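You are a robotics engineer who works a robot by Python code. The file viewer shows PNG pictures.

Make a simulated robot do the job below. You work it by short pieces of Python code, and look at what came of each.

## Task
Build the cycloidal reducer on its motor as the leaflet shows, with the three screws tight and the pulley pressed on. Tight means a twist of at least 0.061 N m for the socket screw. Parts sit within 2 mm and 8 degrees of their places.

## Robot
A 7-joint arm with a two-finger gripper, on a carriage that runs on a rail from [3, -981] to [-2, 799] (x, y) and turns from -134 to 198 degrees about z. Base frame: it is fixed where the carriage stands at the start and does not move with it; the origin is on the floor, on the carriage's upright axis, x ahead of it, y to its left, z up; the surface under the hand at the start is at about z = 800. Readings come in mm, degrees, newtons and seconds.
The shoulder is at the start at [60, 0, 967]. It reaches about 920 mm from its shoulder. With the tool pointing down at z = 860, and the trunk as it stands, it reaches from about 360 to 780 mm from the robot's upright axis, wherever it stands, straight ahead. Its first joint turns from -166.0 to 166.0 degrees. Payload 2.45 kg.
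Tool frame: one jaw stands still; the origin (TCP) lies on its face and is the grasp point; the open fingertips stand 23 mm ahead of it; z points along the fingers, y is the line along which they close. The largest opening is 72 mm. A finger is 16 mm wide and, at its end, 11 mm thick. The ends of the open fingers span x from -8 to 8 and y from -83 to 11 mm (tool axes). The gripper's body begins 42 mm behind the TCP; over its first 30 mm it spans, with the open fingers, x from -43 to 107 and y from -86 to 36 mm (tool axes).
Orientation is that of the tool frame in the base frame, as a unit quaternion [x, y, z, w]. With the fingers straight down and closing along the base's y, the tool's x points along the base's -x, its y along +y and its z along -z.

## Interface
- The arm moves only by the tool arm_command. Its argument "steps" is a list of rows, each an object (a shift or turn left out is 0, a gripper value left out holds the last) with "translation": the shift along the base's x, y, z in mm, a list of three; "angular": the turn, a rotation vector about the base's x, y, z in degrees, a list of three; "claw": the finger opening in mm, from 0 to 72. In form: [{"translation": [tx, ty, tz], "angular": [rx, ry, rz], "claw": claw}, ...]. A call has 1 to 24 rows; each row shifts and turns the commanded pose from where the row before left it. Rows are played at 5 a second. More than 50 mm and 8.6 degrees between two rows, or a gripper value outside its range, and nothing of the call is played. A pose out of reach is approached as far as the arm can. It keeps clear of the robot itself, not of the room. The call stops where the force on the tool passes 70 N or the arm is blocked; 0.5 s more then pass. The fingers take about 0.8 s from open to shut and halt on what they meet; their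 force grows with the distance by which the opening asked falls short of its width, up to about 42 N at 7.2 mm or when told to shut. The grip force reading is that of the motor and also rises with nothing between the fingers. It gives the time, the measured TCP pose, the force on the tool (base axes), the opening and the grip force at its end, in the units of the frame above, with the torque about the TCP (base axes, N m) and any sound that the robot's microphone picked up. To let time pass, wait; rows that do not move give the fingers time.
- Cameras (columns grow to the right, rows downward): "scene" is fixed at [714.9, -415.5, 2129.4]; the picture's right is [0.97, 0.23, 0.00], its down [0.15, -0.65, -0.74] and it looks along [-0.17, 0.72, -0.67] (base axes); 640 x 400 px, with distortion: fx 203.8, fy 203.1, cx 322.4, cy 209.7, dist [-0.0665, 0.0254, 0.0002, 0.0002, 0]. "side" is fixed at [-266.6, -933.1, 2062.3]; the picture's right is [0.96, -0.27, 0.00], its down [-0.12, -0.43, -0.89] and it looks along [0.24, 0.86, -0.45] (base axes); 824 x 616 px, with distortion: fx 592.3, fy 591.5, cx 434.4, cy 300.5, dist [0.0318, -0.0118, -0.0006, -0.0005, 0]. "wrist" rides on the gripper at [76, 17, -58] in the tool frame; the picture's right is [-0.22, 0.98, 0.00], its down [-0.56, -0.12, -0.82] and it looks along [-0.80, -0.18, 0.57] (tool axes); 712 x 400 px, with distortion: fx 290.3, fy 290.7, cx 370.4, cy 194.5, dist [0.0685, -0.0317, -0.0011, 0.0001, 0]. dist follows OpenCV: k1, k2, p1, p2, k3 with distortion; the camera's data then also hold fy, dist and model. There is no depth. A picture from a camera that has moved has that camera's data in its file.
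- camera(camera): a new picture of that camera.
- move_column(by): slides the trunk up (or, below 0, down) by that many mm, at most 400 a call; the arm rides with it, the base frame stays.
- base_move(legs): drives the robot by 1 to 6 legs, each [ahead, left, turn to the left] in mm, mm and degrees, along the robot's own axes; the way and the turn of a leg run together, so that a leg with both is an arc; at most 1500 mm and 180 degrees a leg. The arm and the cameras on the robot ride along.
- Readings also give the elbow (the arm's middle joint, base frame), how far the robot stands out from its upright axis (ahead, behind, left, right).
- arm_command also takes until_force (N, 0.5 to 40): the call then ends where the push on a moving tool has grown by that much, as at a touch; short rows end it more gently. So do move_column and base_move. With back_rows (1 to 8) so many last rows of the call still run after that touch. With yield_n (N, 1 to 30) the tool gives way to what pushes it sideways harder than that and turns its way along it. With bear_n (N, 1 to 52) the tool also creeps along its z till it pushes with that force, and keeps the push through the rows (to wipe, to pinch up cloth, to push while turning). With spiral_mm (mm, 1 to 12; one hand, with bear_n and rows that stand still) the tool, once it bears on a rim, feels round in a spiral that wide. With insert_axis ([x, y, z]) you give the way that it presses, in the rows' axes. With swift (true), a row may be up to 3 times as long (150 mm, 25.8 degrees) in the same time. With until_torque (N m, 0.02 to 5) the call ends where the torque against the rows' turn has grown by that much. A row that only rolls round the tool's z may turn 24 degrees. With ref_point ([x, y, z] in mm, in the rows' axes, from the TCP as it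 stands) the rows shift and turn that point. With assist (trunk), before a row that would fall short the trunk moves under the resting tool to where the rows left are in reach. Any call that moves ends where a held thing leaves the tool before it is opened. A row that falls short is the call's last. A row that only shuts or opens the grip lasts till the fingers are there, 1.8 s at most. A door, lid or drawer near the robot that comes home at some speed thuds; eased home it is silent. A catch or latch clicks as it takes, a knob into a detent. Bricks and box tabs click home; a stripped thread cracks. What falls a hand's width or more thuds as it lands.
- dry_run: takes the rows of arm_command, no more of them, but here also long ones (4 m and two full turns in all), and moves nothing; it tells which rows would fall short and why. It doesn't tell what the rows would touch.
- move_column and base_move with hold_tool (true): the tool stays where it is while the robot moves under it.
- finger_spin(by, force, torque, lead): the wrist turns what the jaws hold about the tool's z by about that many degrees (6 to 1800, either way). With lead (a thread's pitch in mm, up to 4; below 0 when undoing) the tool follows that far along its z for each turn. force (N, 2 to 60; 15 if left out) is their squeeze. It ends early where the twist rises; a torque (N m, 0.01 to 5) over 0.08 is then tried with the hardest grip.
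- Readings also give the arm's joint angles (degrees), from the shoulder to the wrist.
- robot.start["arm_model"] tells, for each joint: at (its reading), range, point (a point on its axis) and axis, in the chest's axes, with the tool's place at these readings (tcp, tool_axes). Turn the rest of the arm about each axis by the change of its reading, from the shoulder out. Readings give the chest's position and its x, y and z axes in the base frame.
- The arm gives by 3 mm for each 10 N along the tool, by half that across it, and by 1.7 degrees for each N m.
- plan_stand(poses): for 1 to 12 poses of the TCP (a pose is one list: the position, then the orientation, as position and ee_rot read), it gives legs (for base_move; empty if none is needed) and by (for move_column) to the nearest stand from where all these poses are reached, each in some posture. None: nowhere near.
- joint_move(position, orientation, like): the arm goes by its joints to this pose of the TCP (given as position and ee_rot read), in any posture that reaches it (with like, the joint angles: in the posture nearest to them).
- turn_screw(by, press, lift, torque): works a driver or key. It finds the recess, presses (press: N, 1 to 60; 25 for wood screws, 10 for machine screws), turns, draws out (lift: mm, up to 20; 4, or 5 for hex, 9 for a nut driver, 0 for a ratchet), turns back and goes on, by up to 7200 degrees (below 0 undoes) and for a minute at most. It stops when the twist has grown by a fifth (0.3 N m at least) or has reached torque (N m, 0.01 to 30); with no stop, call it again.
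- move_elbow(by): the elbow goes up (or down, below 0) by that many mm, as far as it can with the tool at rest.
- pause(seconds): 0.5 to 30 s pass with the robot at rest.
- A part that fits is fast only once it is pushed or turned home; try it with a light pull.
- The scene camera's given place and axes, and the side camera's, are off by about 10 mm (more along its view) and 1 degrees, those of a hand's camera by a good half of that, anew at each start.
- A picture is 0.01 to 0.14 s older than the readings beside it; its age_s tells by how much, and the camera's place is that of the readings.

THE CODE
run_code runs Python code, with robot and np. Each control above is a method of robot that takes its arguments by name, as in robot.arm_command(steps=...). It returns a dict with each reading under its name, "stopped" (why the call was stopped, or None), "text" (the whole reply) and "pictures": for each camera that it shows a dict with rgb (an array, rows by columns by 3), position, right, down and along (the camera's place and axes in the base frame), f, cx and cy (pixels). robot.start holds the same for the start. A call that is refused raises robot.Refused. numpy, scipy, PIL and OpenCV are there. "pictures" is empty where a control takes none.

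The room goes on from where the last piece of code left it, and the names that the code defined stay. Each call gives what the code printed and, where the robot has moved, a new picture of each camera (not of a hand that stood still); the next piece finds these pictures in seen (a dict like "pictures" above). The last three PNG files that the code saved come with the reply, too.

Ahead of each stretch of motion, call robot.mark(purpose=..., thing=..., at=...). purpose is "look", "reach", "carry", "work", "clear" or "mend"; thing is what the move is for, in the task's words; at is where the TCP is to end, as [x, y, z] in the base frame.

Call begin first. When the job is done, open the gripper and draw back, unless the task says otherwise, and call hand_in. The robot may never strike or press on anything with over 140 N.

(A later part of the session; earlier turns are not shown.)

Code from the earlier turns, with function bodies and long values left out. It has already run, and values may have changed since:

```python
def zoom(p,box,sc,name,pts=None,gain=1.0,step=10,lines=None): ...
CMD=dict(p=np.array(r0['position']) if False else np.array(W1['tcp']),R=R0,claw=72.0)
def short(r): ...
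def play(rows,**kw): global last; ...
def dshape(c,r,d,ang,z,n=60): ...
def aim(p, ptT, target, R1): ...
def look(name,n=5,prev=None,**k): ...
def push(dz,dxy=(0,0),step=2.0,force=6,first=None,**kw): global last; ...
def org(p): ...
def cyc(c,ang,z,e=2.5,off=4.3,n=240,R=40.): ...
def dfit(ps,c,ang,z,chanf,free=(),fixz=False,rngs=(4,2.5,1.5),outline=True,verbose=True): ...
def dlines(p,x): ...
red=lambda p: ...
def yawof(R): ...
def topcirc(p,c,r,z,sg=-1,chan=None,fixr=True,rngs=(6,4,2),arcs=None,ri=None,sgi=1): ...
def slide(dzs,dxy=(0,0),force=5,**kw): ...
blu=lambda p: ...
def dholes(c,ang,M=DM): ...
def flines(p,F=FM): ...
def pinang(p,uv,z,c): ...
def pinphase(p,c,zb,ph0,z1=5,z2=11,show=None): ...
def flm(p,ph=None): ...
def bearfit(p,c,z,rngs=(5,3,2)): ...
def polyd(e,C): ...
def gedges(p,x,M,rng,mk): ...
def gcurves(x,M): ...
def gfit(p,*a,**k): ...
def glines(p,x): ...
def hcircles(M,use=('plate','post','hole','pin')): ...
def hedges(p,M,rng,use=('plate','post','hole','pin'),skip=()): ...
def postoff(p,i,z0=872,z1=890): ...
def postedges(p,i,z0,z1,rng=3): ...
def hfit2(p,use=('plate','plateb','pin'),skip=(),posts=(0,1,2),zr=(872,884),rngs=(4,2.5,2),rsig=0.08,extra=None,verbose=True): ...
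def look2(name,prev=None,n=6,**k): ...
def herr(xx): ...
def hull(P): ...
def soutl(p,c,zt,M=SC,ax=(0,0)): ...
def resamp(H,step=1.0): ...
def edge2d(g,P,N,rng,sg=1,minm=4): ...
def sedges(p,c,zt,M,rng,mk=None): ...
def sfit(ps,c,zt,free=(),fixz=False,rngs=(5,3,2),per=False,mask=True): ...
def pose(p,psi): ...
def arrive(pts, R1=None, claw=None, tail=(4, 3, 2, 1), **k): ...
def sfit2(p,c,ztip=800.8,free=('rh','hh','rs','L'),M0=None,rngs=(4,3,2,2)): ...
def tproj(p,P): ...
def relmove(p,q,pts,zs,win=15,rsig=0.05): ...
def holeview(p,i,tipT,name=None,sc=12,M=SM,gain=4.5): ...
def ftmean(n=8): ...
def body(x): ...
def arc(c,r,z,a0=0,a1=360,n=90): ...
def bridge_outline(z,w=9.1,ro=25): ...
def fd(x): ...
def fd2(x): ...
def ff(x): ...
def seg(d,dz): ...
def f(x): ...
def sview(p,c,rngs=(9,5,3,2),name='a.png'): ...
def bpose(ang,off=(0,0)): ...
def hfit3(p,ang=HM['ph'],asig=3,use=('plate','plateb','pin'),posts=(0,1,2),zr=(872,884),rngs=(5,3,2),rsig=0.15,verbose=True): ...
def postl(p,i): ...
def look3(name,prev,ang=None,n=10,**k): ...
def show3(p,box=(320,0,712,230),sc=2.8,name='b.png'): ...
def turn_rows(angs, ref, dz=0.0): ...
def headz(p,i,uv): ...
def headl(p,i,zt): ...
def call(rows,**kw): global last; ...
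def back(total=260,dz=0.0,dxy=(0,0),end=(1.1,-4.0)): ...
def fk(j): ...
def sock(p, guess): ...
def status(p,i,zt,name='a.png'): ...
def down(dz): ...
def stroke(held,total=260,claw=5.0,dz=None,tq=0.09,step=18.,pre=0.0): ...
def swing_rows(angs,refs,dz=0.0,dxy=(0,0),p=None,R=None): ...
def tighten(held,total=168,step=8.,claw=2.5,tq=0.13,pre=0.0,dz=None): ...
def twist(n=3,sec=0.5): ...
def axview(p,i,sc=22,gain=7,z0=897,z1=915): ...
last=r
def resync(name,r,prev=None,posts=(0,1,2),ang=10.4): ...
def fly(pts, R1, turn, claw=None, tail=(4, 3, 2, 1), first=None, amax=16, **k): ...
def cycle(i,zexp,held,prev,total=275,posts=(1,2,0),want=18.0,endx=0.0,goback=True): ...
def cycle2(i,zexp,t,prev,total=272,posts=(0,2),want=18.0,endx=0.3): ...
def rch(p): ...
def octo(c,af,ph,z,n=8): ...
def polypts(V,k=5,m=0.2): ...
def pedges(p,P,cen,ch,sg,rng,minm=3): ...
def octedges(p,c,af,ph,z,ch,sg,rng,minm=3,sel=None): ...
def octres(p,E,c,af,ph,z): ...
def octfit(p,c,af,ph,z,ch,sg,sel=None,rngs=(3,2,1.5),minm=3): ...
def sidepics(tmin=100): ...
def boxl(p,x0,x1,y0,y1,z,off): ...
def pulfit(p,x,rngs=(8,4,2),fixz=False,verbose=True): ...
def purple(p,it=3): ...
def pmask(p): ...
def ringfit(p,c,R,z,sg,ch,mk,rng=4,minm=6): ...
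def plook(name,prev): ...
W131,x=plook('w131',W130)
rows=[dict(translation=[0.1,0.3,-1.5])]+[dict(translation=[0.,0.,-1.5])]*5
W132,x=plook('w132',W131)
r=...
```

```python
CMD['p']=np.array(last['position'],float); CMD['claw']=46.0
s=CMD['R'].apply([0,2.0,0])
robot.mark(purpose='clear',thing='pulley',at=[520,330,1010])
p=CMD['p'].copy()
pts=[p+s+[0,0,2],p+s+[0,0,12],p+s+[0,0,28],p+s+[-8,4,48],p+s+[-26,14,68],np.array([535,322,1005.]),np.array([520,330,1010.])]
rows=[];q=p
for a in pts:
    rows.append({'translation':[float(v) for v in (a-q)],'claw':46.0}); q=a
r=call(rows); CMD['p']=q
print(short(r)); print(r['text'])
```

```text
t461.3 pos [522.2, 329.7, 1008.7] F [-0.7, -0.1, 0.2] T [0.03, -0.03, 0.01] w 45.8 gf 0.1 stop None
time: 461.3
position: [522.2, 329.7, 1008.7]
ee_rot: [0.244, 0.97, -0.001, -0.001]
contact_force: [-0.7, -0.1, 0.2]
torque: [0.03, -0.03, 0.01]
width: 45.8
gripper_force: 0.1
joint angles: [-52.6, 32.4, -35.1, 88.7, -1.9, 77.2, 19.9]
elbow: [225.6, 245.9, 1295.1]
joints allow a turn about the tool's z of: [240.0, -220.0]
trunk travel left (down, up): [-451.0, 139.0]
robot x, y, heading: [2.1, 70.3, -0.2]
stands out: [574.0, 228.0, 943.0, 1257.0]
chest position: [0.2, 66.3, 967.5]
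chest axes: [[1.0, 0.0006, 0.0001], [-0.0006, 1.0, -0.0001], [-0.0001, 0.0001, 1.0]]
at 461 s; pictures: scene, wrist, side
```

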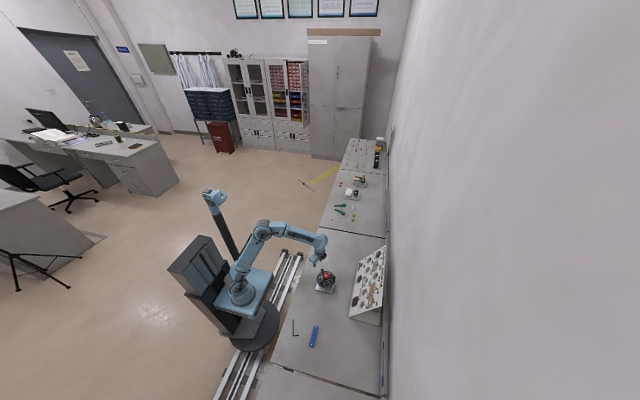

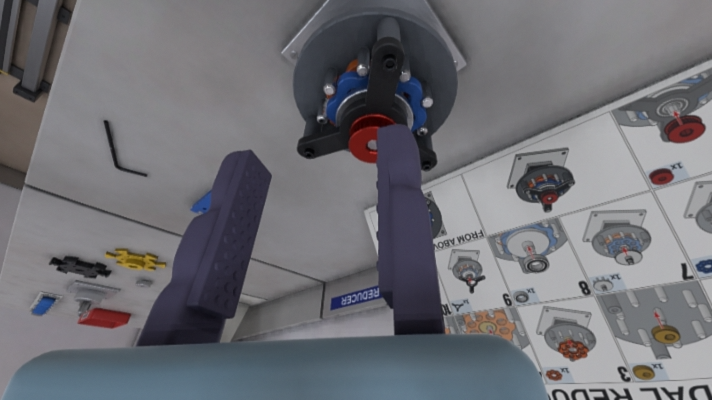

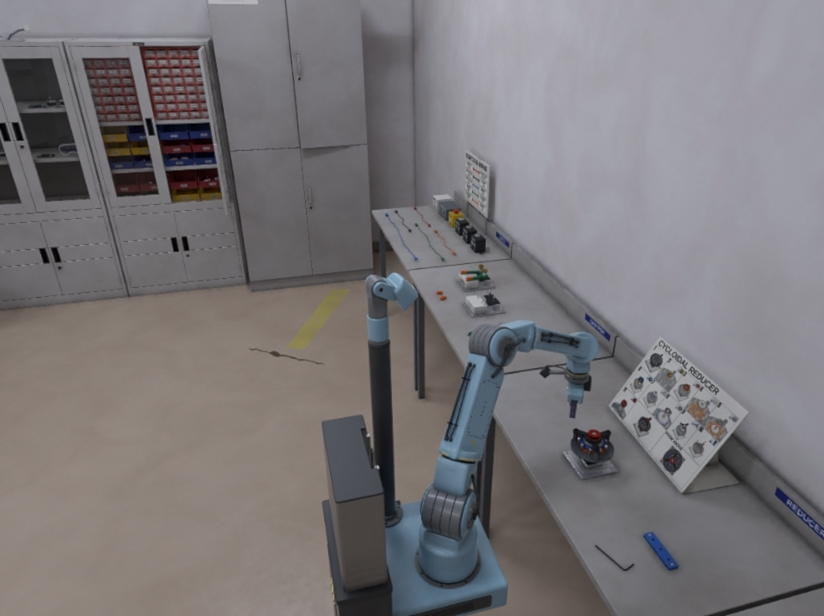

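```python
from PIL import Image
def av(c,n=6):
    return np.mean([robot.camera(camera=c)['pictures'][c]['rgb'].astype(float) for _ in range(n)],0)
w=av('wrist'); s=av('side')
def up(a,box,k,rot=False,g=0.7):
    im=Image.fromarray((255*(np.clip(a,0,255)/255)**g).astype(np.uint8)).crop(box)
    im=im.resize((im.width*k,im.height*k),Image.BICUBIC)
    return im.rotate(180) if rot else im
up(w,(275,0,595,220),4,True).save('final_w.png')
up(s,(550,410,640,490),10).save('final_s.png')
```

```text
at 461 s; pictures: final_w.png, final_s.png
```

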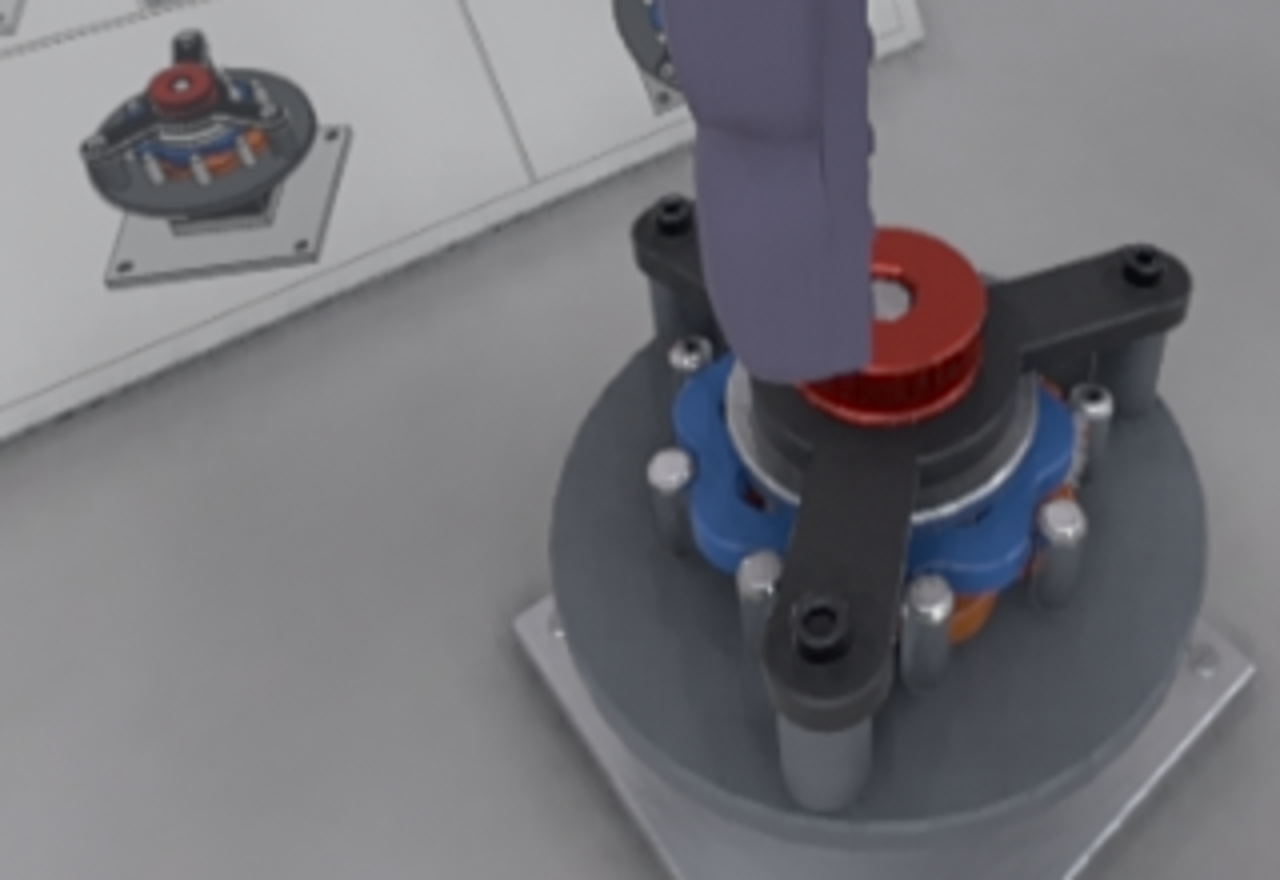

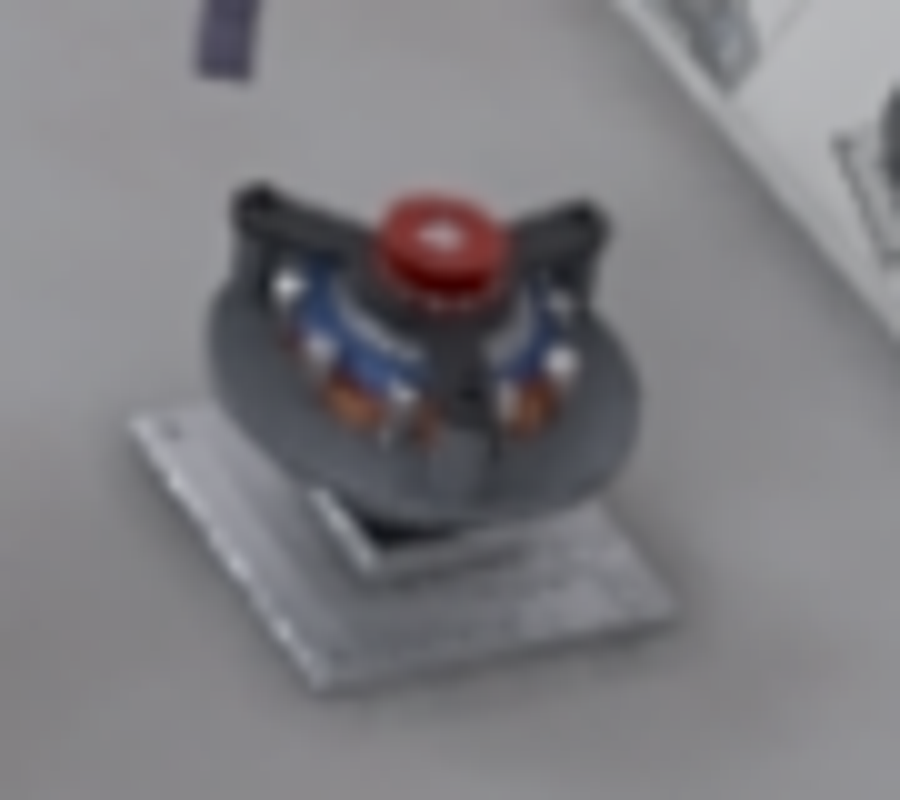

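Request:
hand_in()

```text
Handed in.
```

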